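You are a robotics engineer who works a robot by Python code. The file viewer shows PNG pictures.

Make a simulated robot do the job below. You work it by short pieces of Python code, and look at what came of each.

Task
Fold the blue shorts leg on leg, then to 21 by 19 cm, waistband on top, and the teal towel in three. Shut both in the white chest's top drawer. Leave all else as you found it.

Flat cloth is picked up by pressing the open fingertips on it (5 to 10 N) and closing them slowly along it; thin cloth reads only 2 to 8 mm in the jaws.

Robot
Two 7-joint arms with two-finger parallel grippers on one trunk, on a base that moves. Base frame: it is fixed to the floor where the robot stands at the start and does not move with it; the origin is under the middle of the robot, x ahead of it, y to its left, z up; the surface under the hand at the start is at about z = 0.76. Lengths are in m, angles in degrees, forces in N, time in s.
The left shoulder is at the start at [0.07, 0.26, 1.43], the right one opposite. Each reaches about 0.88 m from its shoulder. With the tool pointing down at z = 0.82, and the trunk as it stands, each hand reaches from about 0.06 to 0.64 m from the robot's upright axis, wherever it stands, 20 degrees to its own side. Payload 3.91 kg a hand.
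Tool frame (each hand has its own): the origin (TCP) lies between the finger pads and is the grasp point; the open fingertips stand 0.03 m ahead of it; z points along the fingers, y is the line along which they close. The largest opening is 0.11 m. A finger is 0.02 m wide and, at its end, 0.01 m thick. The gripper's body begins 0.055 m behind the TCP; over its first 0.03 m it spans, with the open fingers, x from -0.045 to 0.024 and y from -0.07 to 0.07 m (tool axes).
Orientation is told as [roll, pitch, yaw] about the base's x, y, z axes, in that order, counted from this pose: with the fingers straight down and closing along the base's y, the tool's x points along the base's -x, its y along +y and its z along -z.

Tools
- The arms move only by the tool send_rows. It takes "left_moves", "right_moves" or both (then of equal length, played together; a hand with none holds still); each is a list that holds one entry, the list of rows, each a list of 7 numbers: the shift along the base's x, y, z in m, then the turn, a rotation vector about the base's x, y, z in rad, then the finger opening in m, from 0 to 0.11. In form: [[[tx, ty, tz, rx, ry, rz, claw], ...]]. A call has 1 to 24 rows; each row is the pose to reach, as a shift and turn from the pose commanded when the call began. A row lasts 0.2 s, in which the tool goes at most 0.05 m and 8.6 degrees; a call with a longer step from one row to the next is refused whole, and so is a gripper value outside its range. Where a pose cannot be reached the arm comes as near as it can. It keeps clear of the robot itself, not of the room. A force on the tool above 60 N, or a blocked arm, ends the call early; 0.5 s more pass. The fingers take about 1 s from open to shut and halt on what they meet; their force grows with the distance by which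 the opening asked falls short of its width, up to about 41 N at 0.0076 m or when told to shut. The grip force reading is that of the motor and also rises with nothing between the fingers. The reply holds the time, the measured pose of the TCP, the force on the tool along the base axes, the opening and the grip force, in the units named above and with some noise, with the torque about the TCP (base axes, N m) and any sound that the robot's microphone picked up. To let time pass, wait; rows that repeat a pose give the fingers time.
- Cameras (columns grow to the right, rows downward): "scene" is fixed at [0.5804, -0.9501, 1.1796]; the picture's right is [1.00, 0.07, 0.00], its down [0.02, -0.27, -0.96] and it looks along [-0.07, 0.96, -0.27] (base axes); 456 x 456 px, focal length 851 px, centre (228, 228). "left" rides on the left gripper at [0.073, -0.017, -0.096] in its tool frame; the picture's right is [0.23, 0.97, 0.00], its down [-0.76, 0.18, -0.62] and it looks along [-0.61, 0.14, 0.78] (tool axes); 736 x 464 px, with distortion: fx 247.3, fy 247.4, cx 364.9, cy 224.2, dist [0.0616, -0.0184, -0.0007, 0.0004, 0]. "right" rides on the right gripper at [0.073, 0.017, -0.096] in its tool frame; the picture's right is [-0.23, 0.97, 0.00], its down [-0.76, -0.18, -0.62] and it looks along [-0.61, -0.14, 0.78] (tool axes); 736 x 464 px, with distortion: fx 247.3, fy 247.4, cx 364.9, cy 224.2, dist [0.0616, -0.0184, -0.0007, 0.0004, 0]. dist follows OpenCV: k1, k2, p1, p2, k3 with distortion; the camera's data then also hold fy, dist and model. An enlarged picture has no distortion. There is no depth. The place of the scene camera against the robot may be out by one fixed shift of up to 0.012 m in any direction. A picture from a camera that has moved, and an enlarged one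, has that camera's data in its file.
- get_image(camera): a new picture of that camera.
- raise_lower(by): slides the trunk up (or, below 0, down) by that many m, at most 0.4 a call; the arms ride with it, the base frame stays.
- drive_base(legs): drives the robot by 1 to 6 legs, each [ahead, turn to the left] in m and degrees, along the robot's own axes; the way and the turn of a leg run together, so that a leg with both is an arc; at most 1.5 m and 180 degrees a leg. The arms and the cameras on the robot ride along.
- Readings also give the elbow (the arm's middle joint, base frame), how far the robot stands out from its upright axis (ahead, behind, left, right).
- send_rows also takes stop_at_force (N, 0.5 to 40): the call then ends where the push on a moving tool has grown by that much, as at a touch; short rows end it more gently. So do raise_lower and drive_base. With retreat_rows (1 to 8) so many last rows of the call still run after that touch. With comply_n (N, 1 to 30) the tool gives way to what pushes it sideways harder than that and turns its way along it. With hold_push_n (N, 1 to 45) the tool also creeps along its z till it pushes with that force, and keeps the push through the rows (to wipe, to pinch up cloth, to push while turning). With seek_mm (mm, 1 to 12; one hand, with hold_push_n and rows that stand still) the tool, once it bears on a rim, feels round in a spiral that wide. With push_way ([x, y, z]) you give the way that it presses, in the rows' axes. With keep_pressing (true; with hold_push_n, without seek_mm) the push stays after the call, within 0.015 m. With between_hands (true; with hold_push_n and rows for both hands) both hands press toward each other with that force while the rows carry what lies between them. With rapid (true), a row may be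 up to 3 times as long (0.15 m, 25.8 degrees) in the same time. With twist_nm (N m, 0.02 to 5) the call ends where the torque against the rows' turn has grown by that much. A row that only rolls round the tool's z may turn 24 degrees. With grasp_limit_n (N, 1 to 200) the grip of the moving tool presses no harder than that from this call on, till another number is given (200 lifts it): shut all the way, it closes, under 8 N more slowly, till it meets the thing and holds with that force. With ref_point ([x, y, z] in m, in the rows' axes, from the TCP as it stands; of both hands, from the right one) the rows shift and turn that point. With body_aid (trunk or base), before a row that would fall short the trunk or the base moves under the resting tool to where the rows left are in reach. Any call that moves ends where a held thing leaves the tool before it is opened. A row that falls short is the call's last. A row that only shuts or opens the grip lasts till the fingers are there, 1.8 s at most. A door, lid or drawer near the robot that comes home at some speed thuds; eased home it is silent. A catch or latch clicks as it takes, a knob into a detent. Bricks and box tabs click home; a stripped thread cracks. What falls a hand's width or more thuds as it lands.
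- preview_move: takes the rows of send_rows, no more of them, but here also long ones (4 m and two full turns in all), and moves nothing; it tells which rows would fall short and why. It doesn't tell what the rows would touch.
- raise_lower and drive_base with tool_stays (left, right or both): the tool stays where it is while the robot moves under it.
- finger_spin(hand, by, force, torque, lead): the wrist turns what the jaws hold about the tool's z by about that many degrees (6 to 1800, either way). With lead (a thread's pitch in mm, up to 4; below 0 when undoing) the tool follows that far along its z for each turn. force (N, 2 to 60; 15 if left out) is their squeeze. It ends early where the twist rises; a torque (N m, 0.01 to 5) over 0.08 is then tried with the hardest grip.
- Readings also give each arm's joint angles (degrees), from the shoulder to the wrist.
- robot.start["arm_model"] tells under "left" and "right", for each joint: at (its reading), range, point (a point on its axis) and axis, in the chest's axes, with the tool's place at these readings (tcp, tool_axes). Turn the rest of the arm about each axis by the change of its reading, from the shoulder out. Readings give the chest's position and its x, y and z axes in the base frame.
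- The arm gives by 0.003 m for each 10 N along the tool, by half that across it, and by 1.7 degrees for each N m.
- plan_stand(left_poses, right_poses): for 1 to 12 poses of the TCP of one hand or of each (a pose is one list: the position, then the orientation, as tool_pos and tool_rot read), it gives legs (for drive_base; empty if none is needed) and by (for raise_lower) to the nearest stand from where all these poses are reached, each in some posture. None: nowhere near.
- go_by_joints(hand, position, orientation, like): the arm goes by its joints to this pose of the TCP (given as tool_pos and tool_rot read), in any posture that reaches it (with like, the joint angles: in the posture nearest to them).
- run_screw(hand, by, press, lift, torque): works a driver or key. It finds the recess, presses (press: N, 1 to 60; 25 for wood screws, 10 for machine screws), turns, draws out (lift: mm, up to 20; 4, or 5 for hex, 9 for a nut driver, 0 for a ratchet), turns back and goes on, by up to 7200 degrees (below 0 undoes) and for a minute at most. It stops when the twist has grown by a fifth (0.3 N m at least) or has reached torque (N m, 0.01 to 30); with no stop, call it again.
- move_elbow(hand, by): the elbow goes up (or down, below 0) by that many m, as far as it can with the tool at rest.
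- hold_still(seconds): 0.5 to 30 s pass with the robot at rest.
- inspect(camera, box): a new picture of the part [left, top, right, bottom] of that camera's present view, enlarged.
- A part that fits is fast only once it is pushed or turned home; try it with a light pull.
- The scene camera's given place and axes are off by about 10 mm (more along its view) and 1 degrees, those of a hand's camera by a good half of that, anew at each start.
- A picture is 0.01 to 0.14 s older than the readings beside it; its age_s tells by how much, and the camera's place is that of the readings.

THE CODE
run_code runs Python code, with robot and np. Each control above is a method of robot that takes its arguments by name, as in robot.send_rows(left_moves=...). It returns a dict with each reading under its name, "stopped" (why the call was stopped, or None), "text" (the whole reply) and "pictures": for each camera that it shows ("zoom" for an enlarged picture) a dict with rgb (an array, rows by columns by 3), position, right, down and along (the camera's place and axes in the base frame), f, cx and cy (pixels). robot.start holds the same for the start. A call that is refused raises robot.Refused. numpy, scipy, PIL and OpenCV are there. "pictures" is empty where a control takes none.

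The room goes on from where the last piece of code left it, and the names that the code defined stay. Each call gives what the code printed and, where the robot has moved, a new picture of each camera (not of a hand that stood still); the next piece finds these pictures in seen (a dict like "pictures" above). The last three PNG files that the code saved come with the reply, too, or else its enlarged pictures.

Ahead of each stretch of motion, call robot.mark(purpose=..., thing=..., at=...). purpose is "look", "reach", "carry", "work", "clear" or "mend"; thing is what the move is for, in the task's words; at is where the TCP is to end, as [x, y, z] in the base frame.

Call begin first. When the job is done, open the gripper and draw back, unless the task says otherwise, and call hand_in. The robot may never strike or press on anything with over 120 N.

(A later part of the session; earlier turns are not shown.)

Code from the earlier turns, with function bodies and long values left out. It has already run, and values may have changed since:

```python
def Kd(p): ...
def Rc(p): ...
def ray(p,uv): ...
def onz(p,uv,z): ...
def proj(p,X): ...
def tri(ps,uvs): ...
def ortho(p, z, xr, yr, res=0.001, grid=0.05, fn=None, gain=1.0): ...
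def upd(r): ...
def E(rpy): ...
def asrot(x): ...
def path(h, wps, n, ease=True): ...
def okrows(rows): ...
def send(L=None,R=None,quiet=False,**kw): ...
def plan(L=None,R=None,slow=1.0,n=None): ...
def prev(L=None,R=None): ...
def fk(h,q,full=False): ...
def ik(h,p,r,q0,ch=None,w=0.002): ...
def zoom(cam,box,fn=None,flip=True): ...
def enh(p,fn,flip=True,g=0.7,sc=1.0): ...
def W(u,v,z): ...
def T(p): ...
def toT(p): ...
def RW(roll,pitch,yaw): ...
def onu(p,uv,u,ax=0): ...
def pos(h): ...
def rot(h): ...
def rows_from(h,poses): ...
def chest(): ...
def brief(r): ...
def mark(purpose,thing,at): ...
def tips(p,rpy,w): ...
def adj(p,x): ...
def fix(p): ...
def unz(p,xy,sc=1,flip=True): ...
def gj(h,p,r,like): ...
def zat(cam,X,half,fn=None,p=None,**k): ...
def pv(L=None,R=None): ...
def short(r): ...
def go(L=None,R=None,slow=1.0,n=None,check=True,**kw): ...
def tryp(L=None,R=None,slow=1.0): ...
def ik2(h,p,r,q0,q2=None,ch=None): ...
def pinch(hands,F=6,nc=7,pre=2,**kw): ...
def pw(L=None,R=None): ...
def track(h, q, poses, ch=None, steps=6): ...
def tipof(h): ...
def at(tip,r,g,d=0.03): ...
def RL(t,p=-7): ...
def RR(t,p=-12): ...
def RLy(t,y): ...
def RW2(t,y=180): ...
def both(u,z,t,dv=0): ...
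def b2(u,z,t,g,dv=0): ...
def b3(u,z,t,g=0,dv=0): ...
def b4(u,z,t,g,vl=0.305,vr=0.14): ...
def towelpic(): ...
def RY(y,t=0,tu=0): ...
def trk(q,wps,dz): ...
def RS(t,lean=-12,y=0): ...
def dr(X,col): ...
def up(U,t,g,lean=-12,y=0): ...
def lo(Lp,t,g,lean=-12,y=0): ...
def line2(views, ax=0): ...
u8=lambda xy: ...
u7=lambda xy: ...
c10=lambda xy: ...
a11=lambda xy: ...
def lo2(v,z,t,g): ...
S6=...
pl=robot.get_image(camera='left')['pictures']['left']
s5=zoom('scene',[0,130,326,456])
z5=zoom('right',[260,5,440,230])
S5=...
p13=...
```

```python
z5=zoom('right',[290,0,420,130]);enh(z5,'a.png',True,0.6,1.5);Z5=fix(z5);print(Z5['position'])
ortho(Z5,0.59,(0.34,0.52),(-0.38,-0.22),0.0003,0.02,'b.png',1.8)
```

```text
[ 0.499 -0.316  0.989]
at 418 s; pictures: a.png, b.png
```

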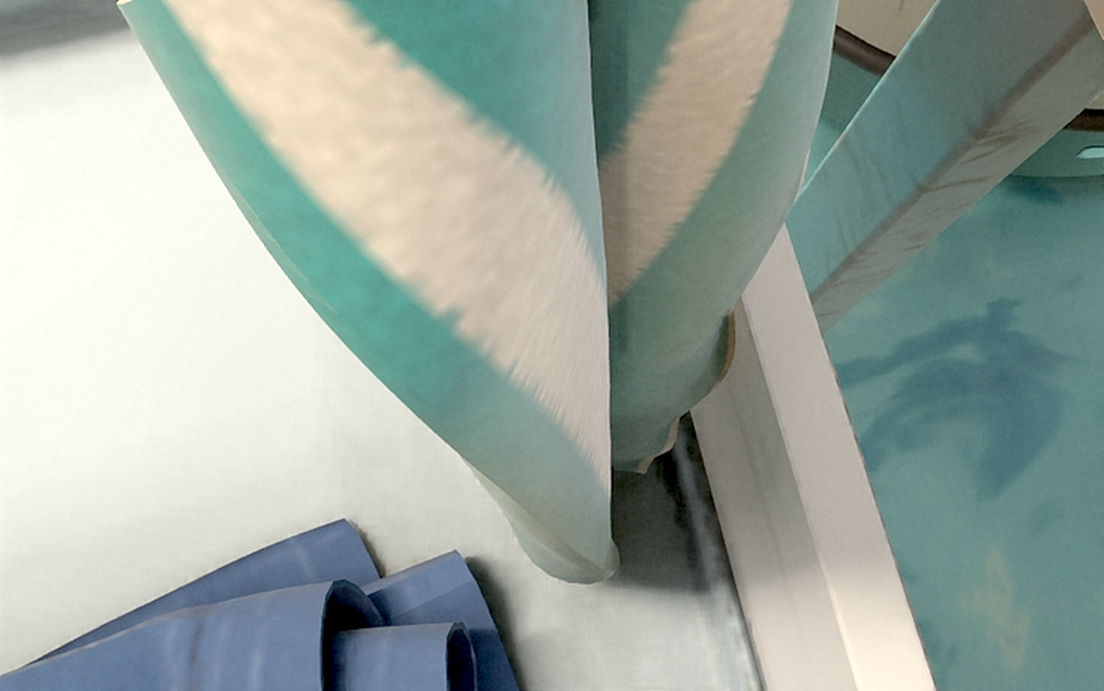

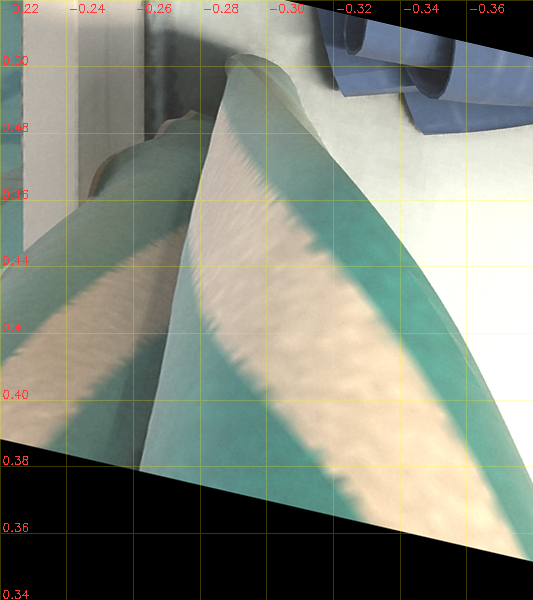

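```python
S6=[at([0.412,-0.293,0.858],RW2(0),0),at([0.411,-0.306,0.836],RW2(0),0),at([0.411,-0.337,0.806],RW2(0),0),at([0.413,-0.385,0.762],RW2(0),0)]
go(None,S6,slow=3.5)
p13=robot.get_image(camera='right')['pictures']['right'];enh(p13,'a.png',True,0.6,1.4)
z5=zoom('right',[200,0,480,175]);enh(z5,'b.png',True,0.6,1.4)
```

```text
Traceback (most recent call last):
  File "code162", line 2, in <module>
    go(None,S6,slow=3.5)
    ~~^^^^^^^^^^^^^^^^^^
  File "code24", line 14, in go
    if 'every row' not in t: raise RuntimeError(t)
                             ^^^^^^^^^^^^^^^^^^^^^
RuntimeError: right hand would fall short: row 2 (row 2: joint 3, 4 at its end (1 is at the shoulder); short by 0.003 m and 0.0 degrees; another posture of the arm reaches the last pose; with body_aid the robot looks for a place from which the rows are in reach)
at 418 s; pictures: scene
```

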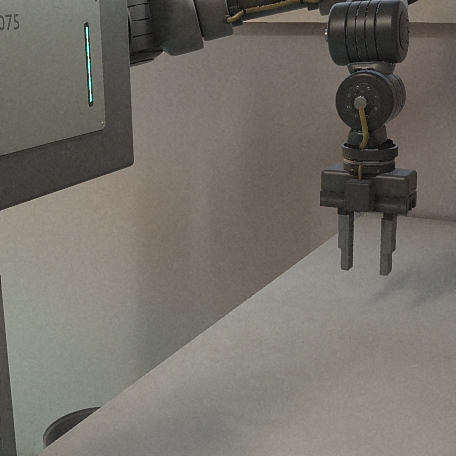

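```python
S6=[at([0.413,-0.293,0.857],RW2(6),0),at([0.411,-0.306,0.836],RW2(7),0),at([0.411,-0.337,0.806],RW2(8),0),at([0.413,-0.385,0.762],RW2(8),0)]
go(None,S6,slow=3.0)
p13=robot.get_image(camera='right')['pictures']['right'];enh(p13,'a.png',True,0.6,1.4)
z5=zoom('right',[200,0,480,175]);enh(z5,'b.png',True,0.6,1.4)
```

```text
t=420.9 stop=None
  left p=[0.561 0.331 0.85 ] r=[  0.1   0.  -89.9] F=[ 0.3  0.2 -0.4] w=0.0404 gf=0.0 q=[ 105   29 -114  119  -70    4   88]
  right p=[ 0.413 -0.39   0.792] r=[  -7.7    0.1 -179.8] F=[-0.2  0.2 -0.5] w=0.0034 gf=41.0 q=[ 123   91 -137  119  -74    0  -62]
at 421 s; pictures: scene, right, a.png, b.png
```

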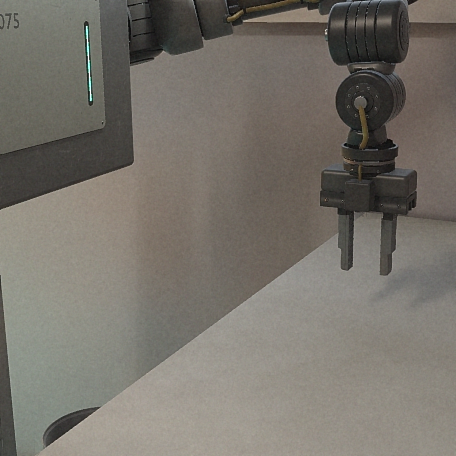

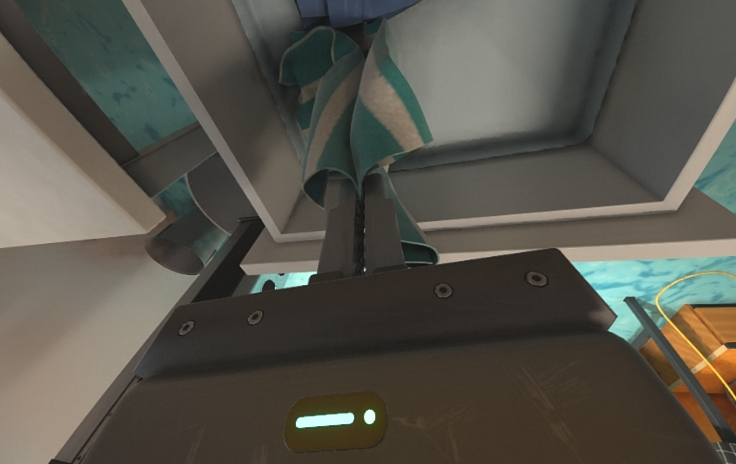

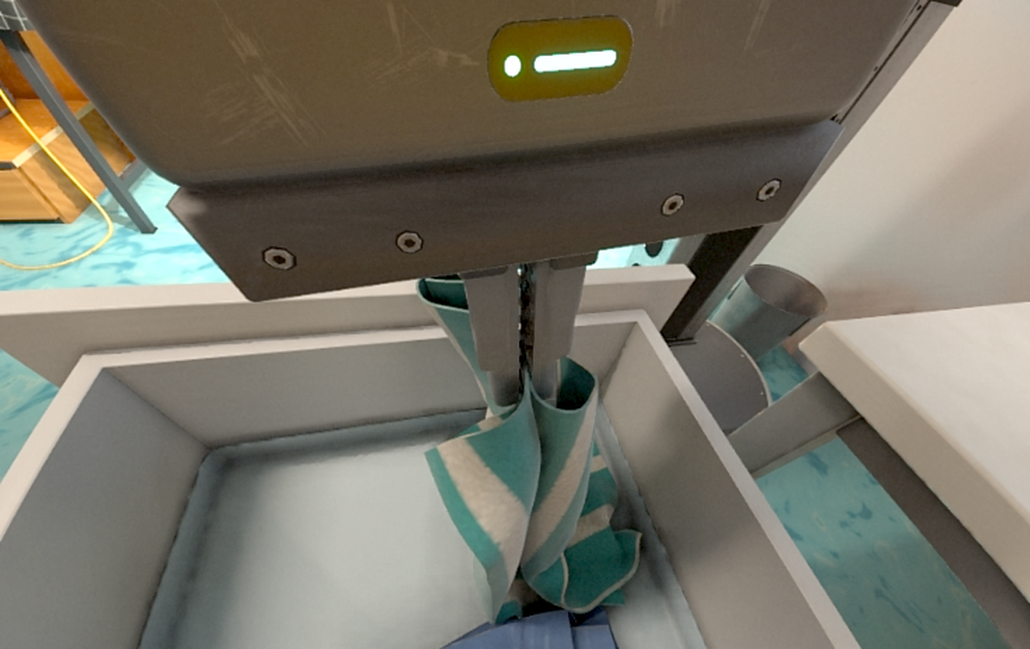

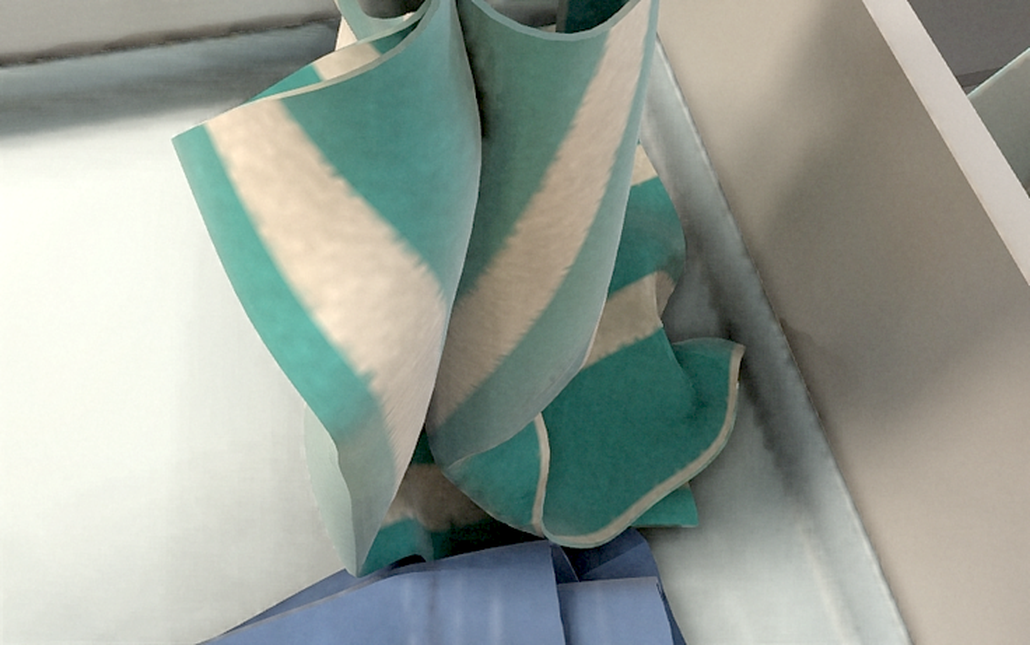

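```python
S7=[at([0.414,-0.43,0.722],RW2(6),0),at([0.415,-0.48,0.68],RW2(3),0)]
go(None,S7,slow=3.0)
p13=robot.get_image(camera='right')['pictures']['right'];enh(p13,'a.png',True,0.6,1.4)
z5=zoom('right',[160,0,480,200]);enh(z5,'b.png',True,0.6,1.4)
```

```text
t=424.8 stop=None
  left p=[0.561 0.331 0.85 ] r=[  0.1   0.  -89.9] F=[ 0.5  0.3 -0.3] w=0.0404 gf=0.1 q=[ 105   29 -114  119  -70    4   88]
  right p=[ 0.414 -0.482  0.71 ] r=[ -3.2  -0.3 179.9] F=[-0.1  0.3 -0.4] w=0.0034 gf=41.3 q=[  98   88 -131   99  -58   -1  -80]
at 425 s; pictures: scene, right, a.png, b.png
```

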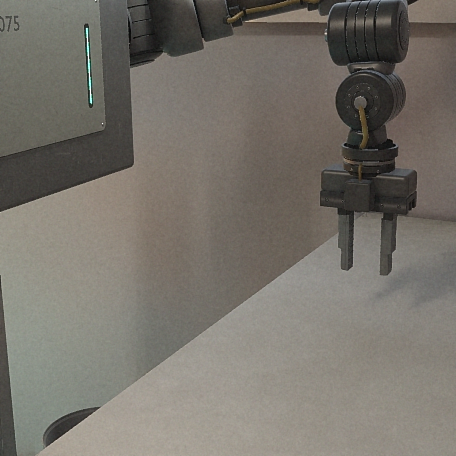

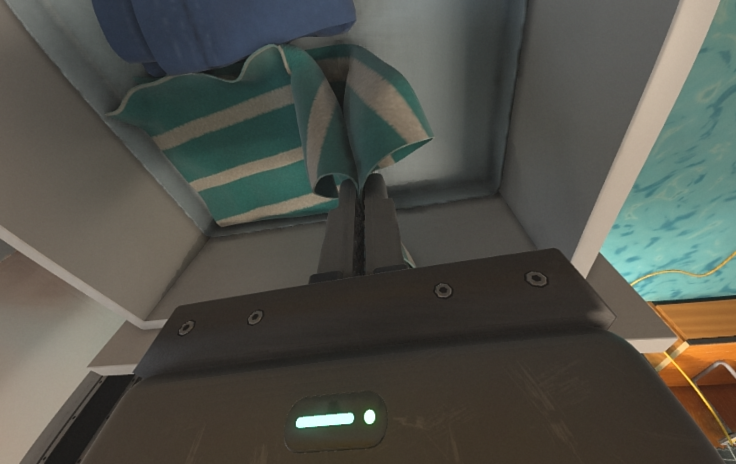

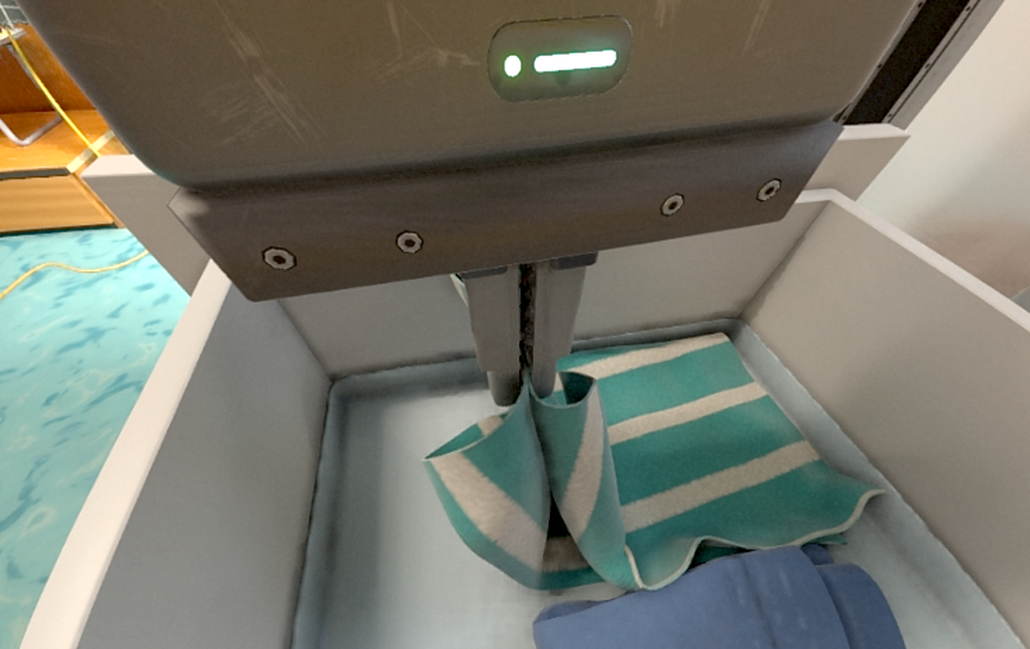

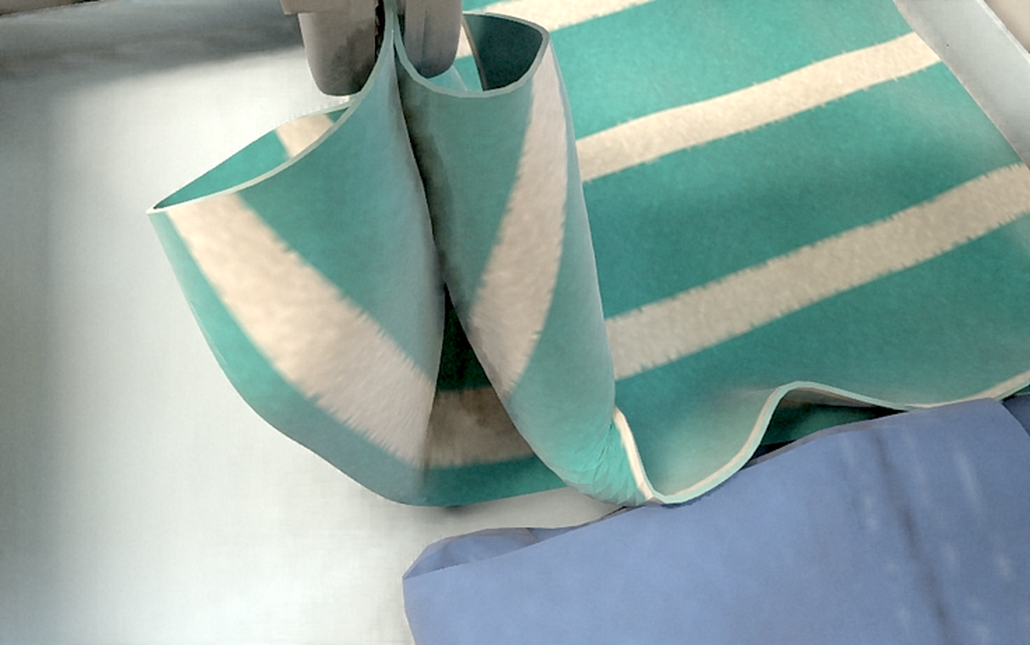

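```python
f13=fix(p13);ortho(f13,0.58,(0.30,0.56),(-0.62,-0.24),0.0004,0.02,'a.png',1.7)
```

```text
at 425 s; pictures: a.png
```

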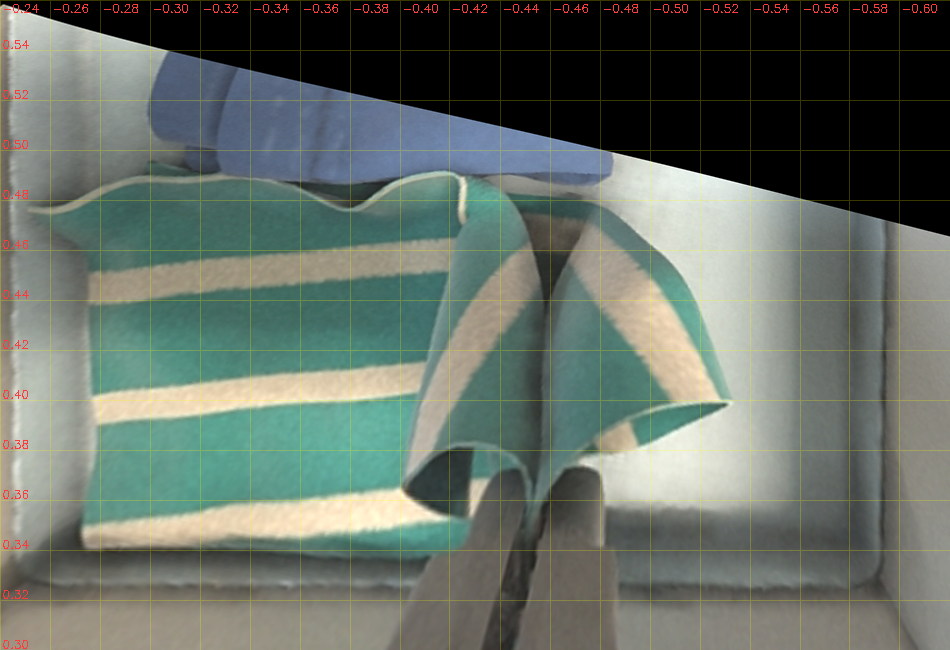

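```python
S8=[at([0.417,-0.515,0.648],RW2(0),0),at([0.419,-0.539,0.627],RW2(0),0)]
go(None,S8,slow=3.5)
p13=robot.get_image(camera='right')['pictures']['right'];enh(p13,'a.png',True,0.6,1.4)
z5=zoom('right',[160,0,520,225]);enh(z5,'b.png',True,0.6,1.4)
```

```text
t=427.7 stop=None
  left p=[0.561 0.33  0.85 ] r=[  0.1   0.  -89.9] F=[0.6 0.  0. ] w=0.0404 gf=0.1 q=[ 105   29 -113  119  -70    4   88]
  right p=[ 0.419 -0.538  0.657] r=[  0.2   0.3 179.8] F=[ 0.   0.4 -0.3] w=0.0034 gf=40.9 q=[  79   82 -124   84  -45    3  -86]
at 428 s; pictures: scene, right, a.png, b.png
```

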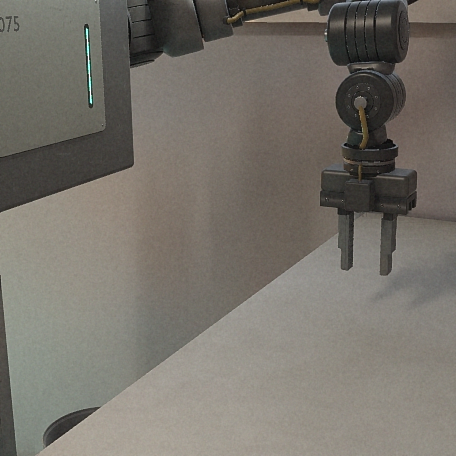

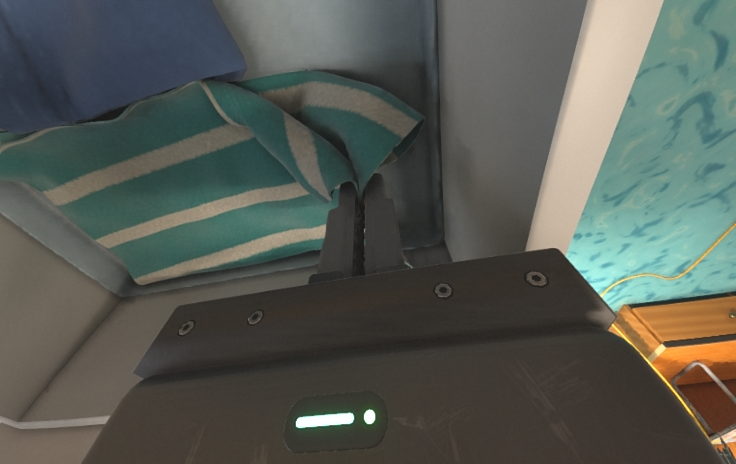

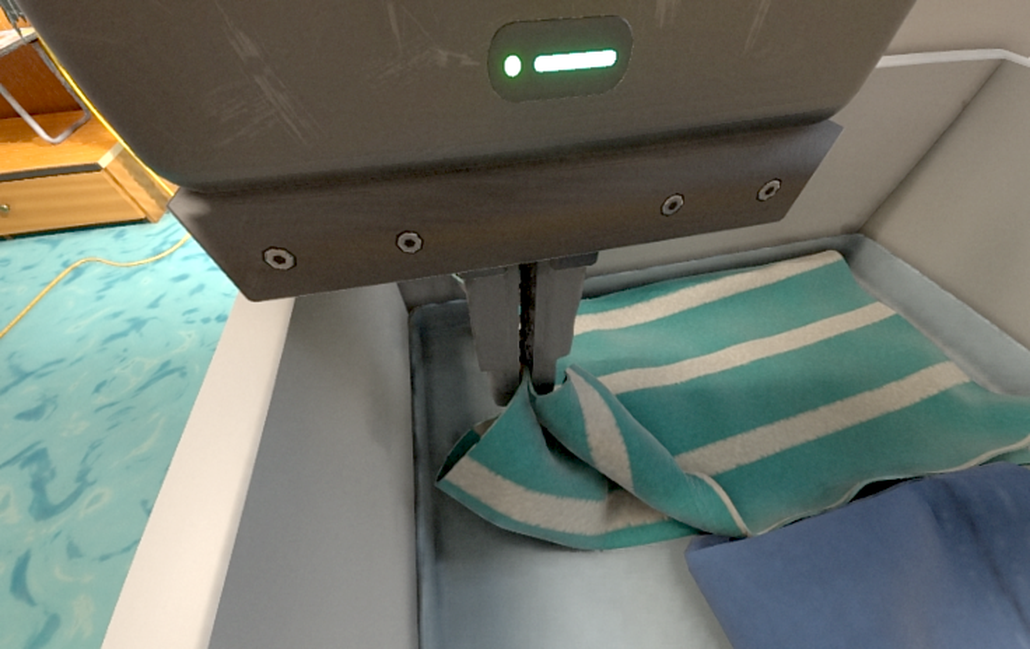

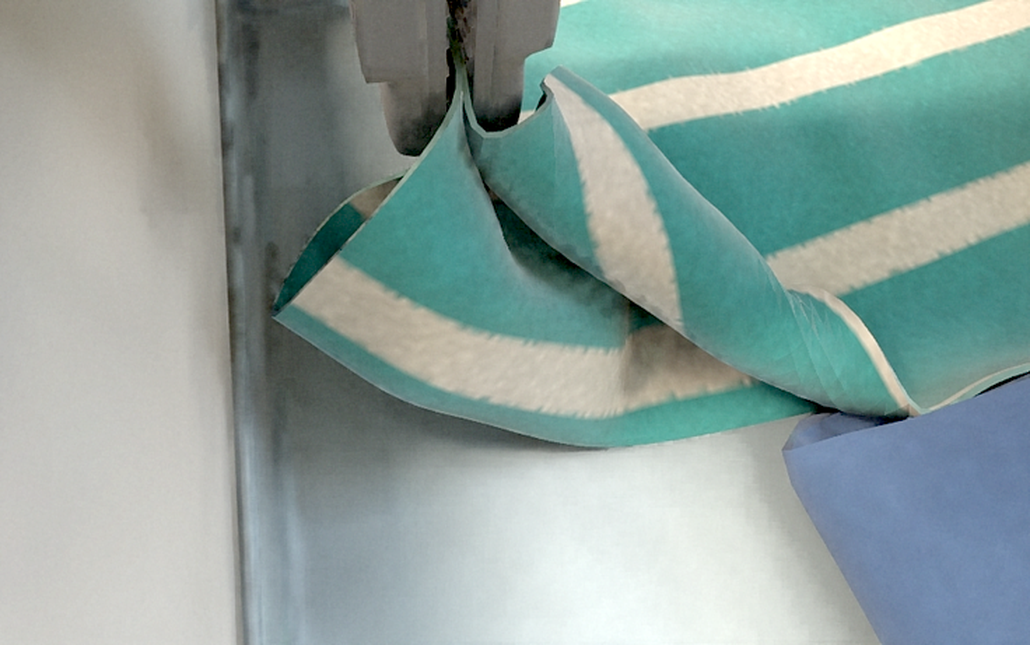

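```python
mark('clear',"teal towel",[0.419,-0.545,0.657])
send(None,[at([0.419,-0.542,0.626],RW2(0),0.012),at([0.419,-0.547,0.626],RW2(0),0.024),at([0.419,-0.549,0.626],RW2(0),0.028)])
p13=robot.get_image(camera='right')['pictures']['right'];enh(p13,'a.png',True,0.6,1.4)
z5=zoom('right',[160,20,520,245]);enh(z5,'b.png',True,0.6,1.4)
```

```text
t=428.5 stop=None
  left p=[0.56  0.331 0.85 ] r=[  0.1   0.  -89.9] F=[ 0.6  0.  -0.1] w=0.0404 gf=0.0 q=[ 105   29 -113  119  -70    4   88]
  right p=[ 0.42  -0.549  0.656] r=[  -0.4    0.  -179.6] F=[-0.1  0.3 -0.2] w=0.0283 gf=0.1 q=[  79   82 -124   80  -45    6  -89]
at 429 s; pictures: scene, right, a.png, b.png
```

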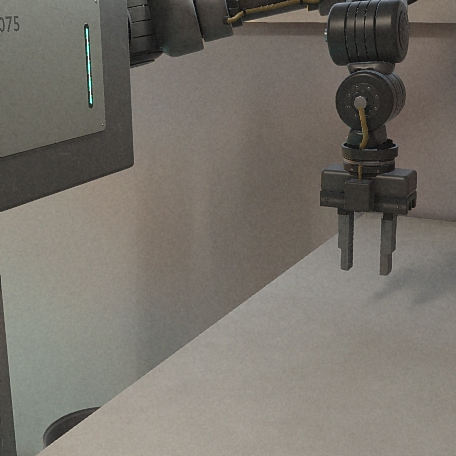

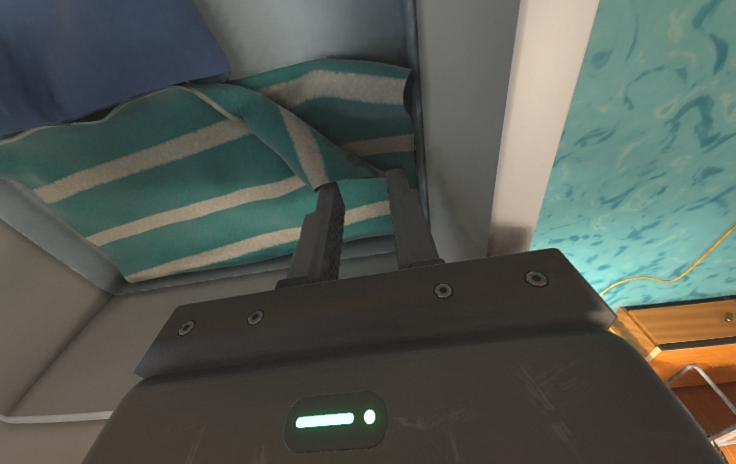

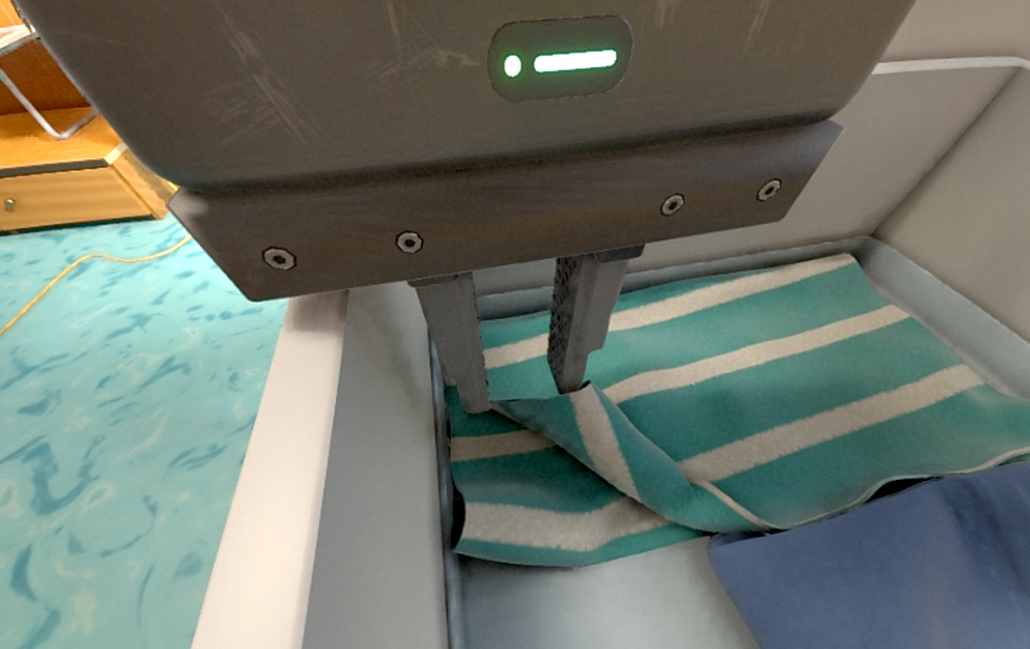

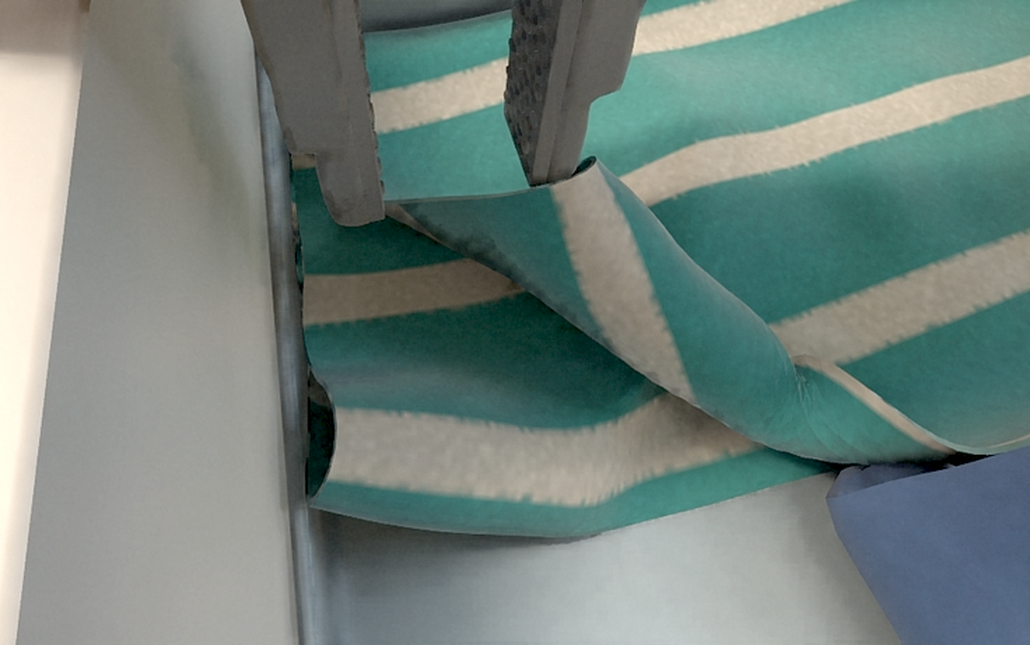

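```python
f13=fix(p13);ortho(f13,0.588,(0.32,0.54),(-0.61,-0.38),0.0003,0.02,'a.png',2.0);print(f13['position'])
```

```text
[ 0.493 -0.566  0.752]
at 429 s; pictures: a.png
```

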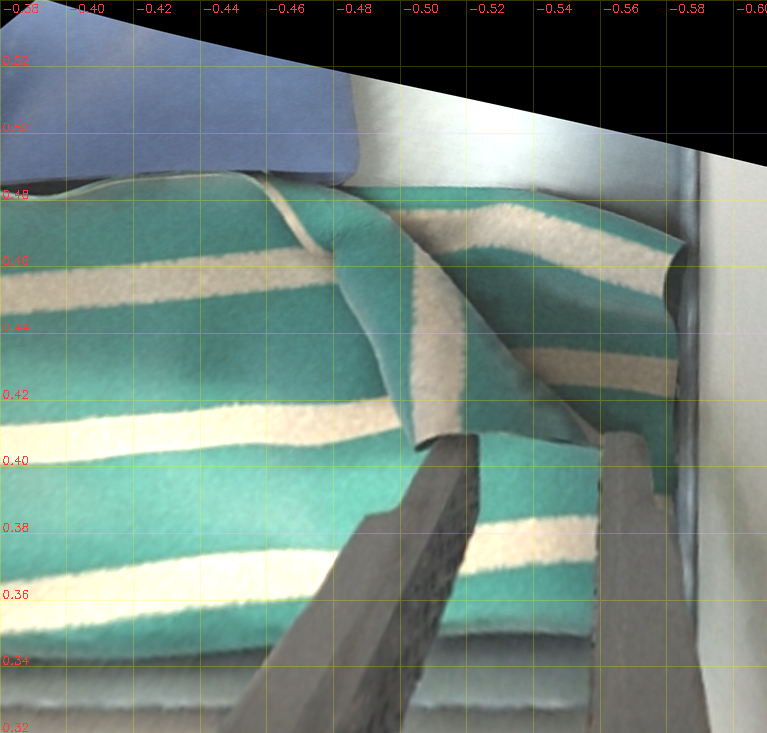

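```python
mark('mend',"teal towel",[0.495,-0.54,0.61])
go(None,[at([0.417,-0.51,0.624],RW2(-3),0.014),at([0.412,-0.476,0.612],RW2(-8),0.004),at([0.411,-0.472,0.596],RW2(-8),0.004)],slow=2)
r=send(None,[at([0.411,-0.472,z],RW2(-8),0.004) for z in np.arange(0.593,0.569,-0.003)],stop_at_force=2)
print(tipof('right'))
z5=zoom('right',[200,20,560,245]);enh(z5,'b.png',True,0.6,1.4)
```

```text
t=429.8 stop=None
  left p=[0.561 0.33  0.85 ] r=[  0.1   0.  -89.9] F=[ 0.5 -0.  -0.1] w=0.0404 gf=0.1 q=[ 105   29 -113  119  -70    4   88]
  right p=[ 0.411 -0.468  0.625] r=[  8.1   0.4 179.9] F=[0.3 0.4 0.2] w=0.004 gf=0.1 q=[  73   78 -123   98  -43  -18  -72]
t=431.6 stop=stopped in row 7 (right hand): the force on the tool changed by as much as was asked; the commanded pose now lies on the row's line, as far along as the tool got
  left p=[0.56  0.331 0.85 ] r=[  0.1   0.  -89.9] F=[ 0.5  0.8 -0.2] w=0.0404 gf=0.0 q=[ 105   29 -113  119  -70    4   88]
  right p=[ 0.411 -0.468  0.612] r=[  7.9  -0.4 179.9] F=[-0.4  0.5  0.7] w=0.004 gf=0.0 q=[  71   76 -123   96  -41  -17  -72]
[ 0.411 -0.472  0.583]
at 432 s; pictures: scene, right, b.png
```

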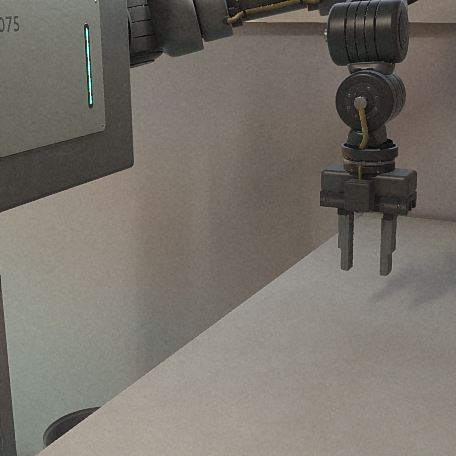

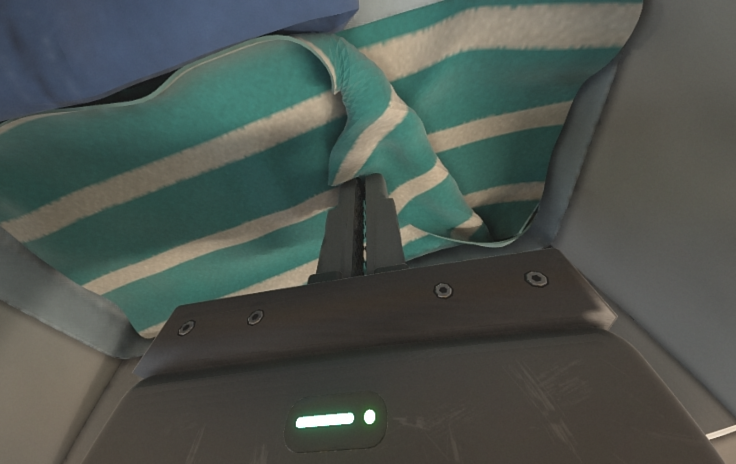

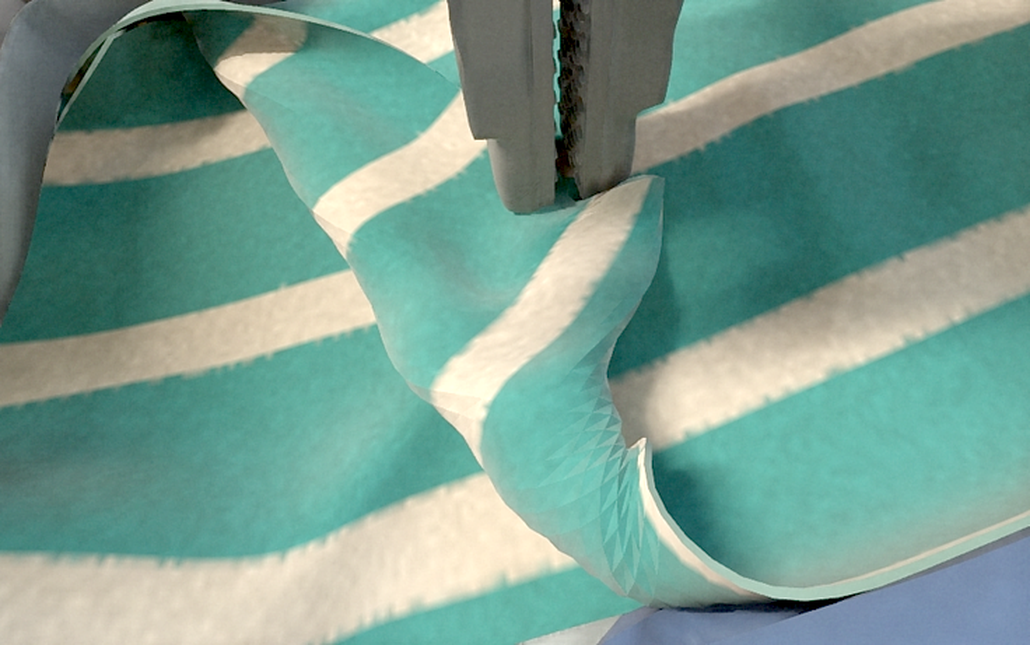

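```python
def sk(u,v,t,zl=0.5825,g=0.004,y=180): return at([u,v,zl+(g/2+0.01)*np.sin(np.radians(abs(t)))],RW2(t,y),g)
go(None,[sk(0.413,-0.476,-8),sk(0.435,-0.505,-12),sk(0.46,-0.533,-19),sk(0.482,-0.55,-26)],n=12)
p13=robot.get_image(camera='right')['pictures']['right'];enh(p13,'a.png',True,0.6,1.4)
z5=zoom('right',[200,40,560,265]);enh(z5,'b.png',True,0.6,1.4)
```

```text
t=434.3 stop=None
  left p=[0.561 0.331 0.85 ] r=[  0.1   0.  -89.9] F=[ 0.2  0.5 -0.2] w=0.0404 gf=0.0 q=[ 105   29 -113  119  -70    4   88]
  right p=[ 0.482 -0.537  0.615] r=[ 26.2   0.3 179.9] F=[0.1 0.5 0.6] w=0.004 gf=0.2 q=[  71   65 -123   80  -48  -25  -70]
at 434 s; pictures: scene, right, a.png, b.png
```

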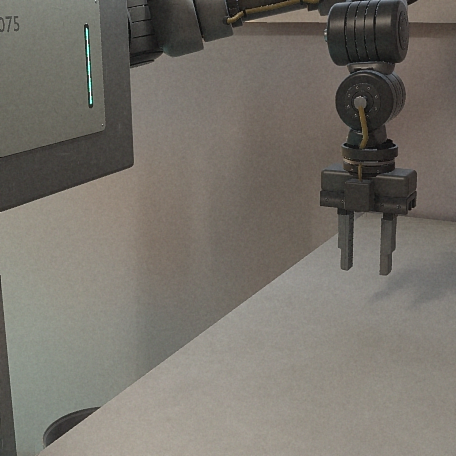

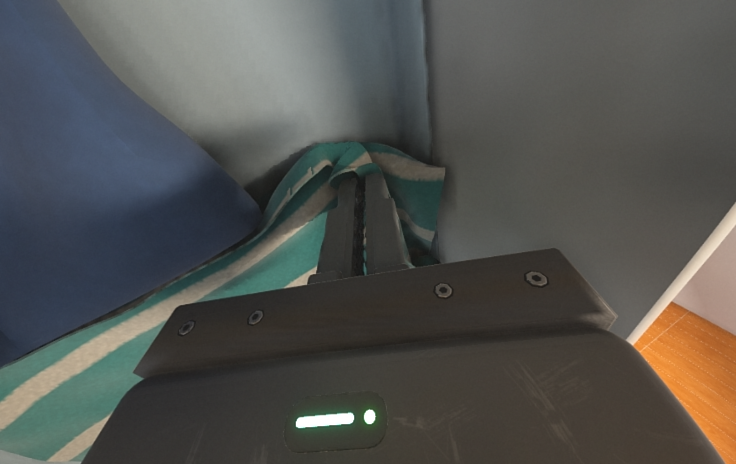

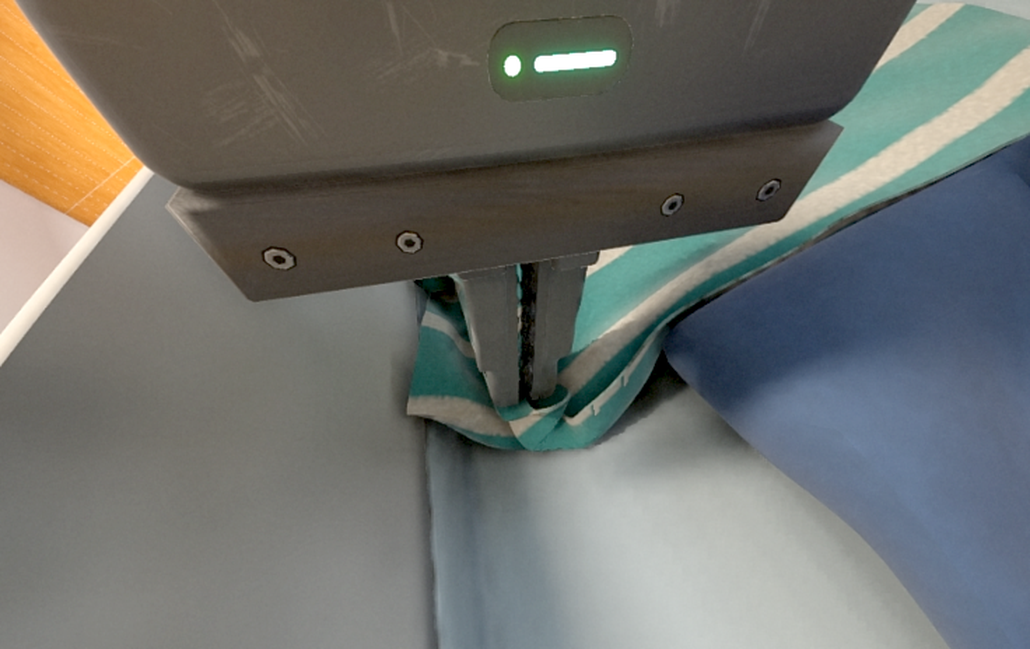

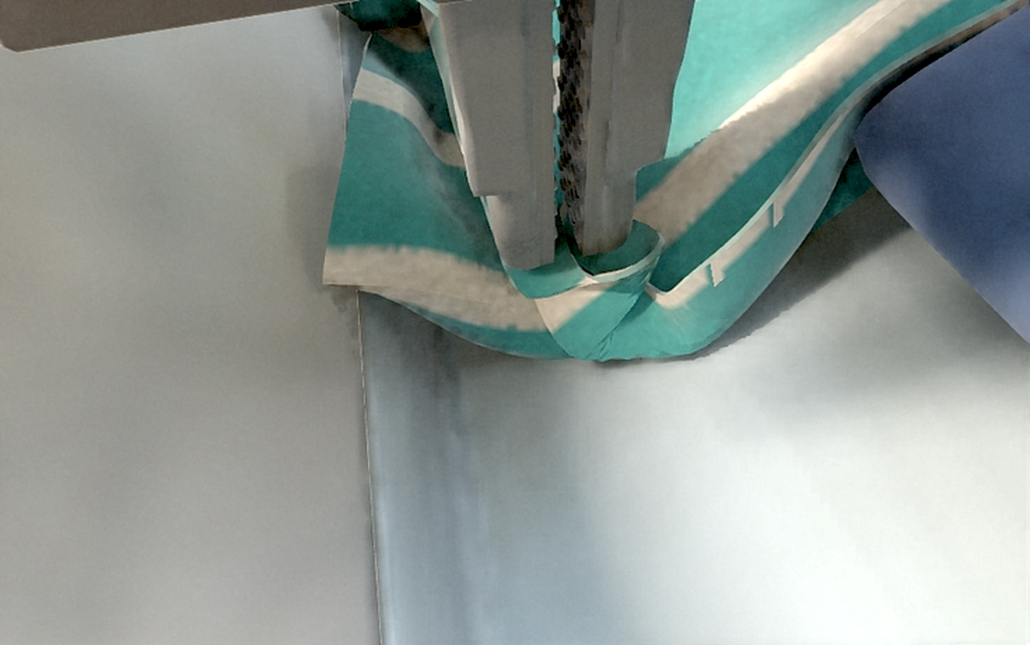

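```python
go(None,[sk(0.494,-0.551,-26,0.595),sk(0.512,-0.55,-24,0.615),sk(0.52,-0.53,-14,0.66),sk(0.49,-0.48,0,0.73)],slow=2.2)
p13=robot.get_image(camera='right')['pictures']['right'];enh(p13,'a.png',True,0.6,1.4)
z5=zoom('right',[220,20,560,235]);enh(z5,'b.png',True,0.6,1.5)
f13=fix(p13);ortho(f13,0.582,(0.30,0.56),(-0.62,-0.24),0.0004,0.02,'c.png',1.8)
```

```text
t=436.7 stop=None
  left p=[0.561 0.331 0.85 ] r=[  0.1   0.  -89.9] F=[0.5 0.1 0.1] w=0.0404 gf=0.1 q=[ 105   29 -113  119  -70    4   88]
  right p=[ 0.49 -0.48  0.76] r=[  -0.1   -0.2 -179.8] F=[-0.   0.3 -0.2] w=0.004 gf=0.0 q=[  94   80 -114   93  -69    0  -77]
at 437 s; pictures: scene, right, a.png, b.png, c.png
```

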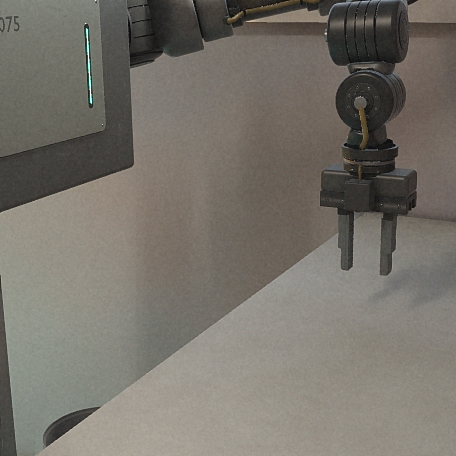

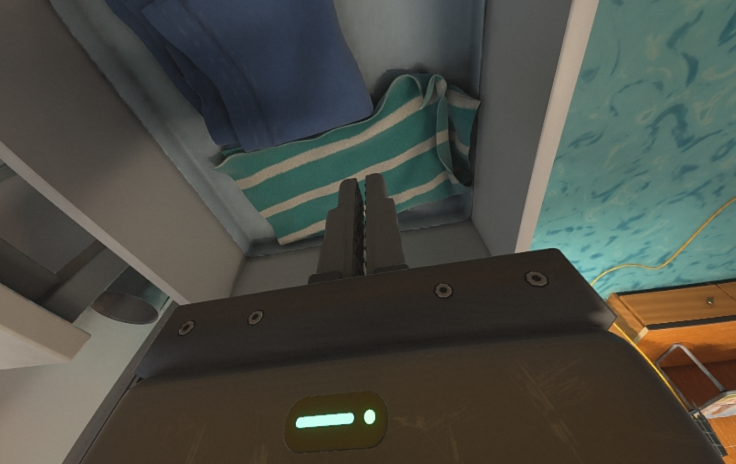

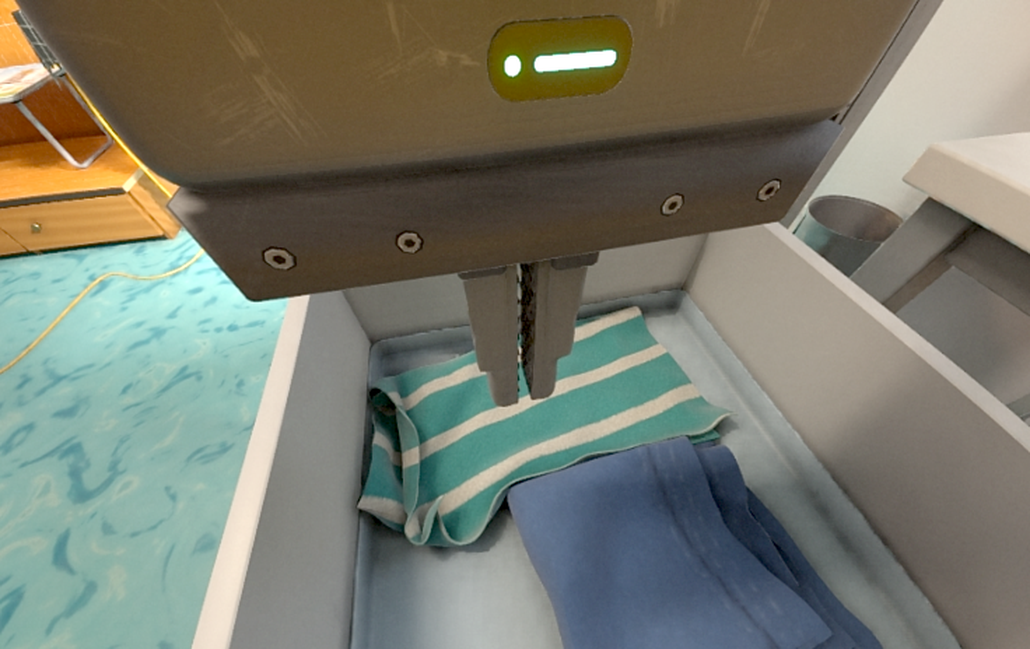

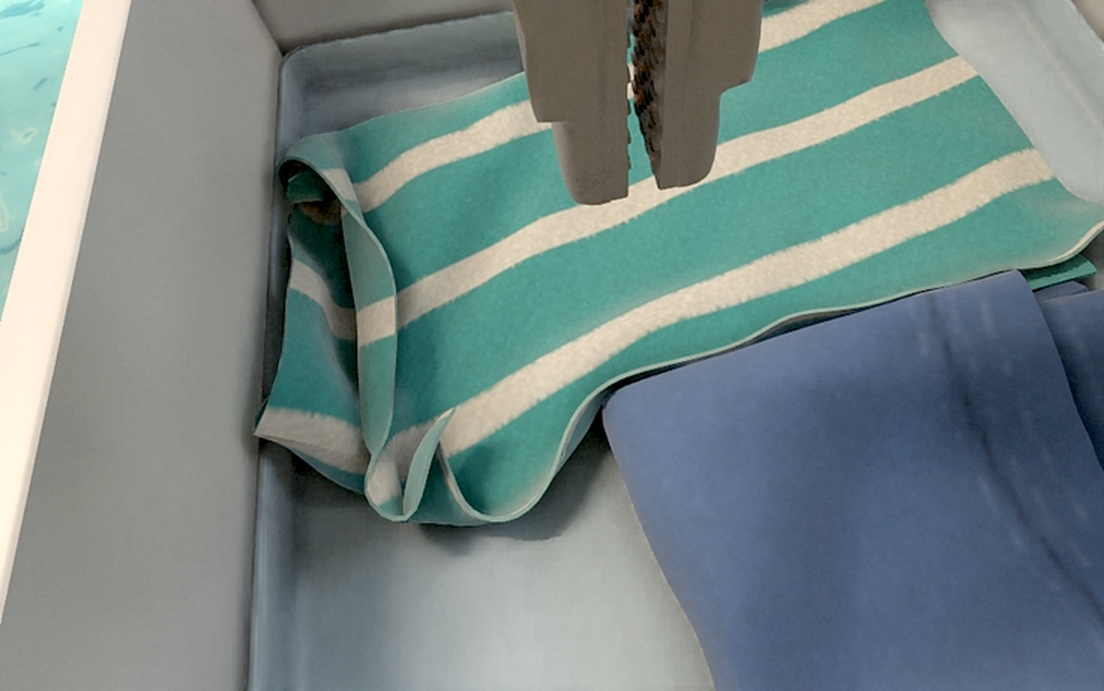

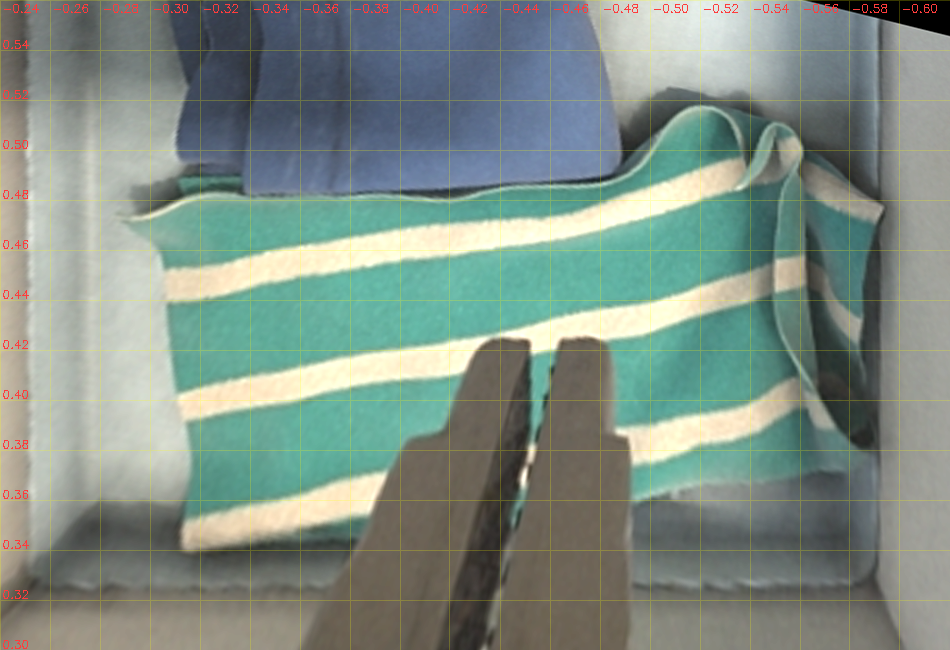

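```python
mark('mend',"teal towel",[0.411,-0.412,0.61])
go(None,[at([0.44,-0.45,0.65],RW2(0),0.08),at([0.426,-0.44,0.605],RW2(0),0.10),at([0.426,-0.44,0.5825],RW2(0),0.10)],slow=2.2)
rows=[at([0.426,-0.44,0.5825],RW2(0),0.10)]*3+[at([0.426-0.013*x,-0.44+0.029*x,0.5825],RW2(0,180-6*x),0.10) for x in(0.08,0.22,0.42,0.62,0.8,0.93,1,1)]
send(None,rows,hold_push_n=3)
p13=robot.get_image(camera='right')['pictures']['right'];enh(p13,'a.png',True,0.6,1.4);print(tipof('right'))
```

```text
t=438.8 stop=None
  left p=[0.56  0.331 0.85 ] r=[  0.2   0.  -89.9] F=[ 0.4  0.1 -0.3] w=0.0404 gf=0.0 q=[ 105   29 -113  119  -70    4   88]
  right p=[ 0.426 -0.44   0.612] r=[  -0.1   -0.2 -179.8] F=[-0.1  0.4 -0.3] w=0.0999 gf=0.1 q=[  70   75 -121   94  -40   -8  -73]
t=441.3 stop=None
  left p=[0.56  0.331 0.85 ] r=[  0.2   0.  -89.9] F=[ 0.3  0.  -0.3] w=0.0404 gf=0.2 q=[ 105   29 -113  119  -70    4   88]
  right p=[ 0.413 -0.411  0.61 ] r=[  0.2   0.2 173.8] F=[ 0.1 -1.   3.6] w=0.0999 gf=0.1 q=[  68   75 -120  101  -40  -14  -63]
[ 0.413 -0.411  0.58 ]
at 441 s; pictures: scene, right, a.png
```

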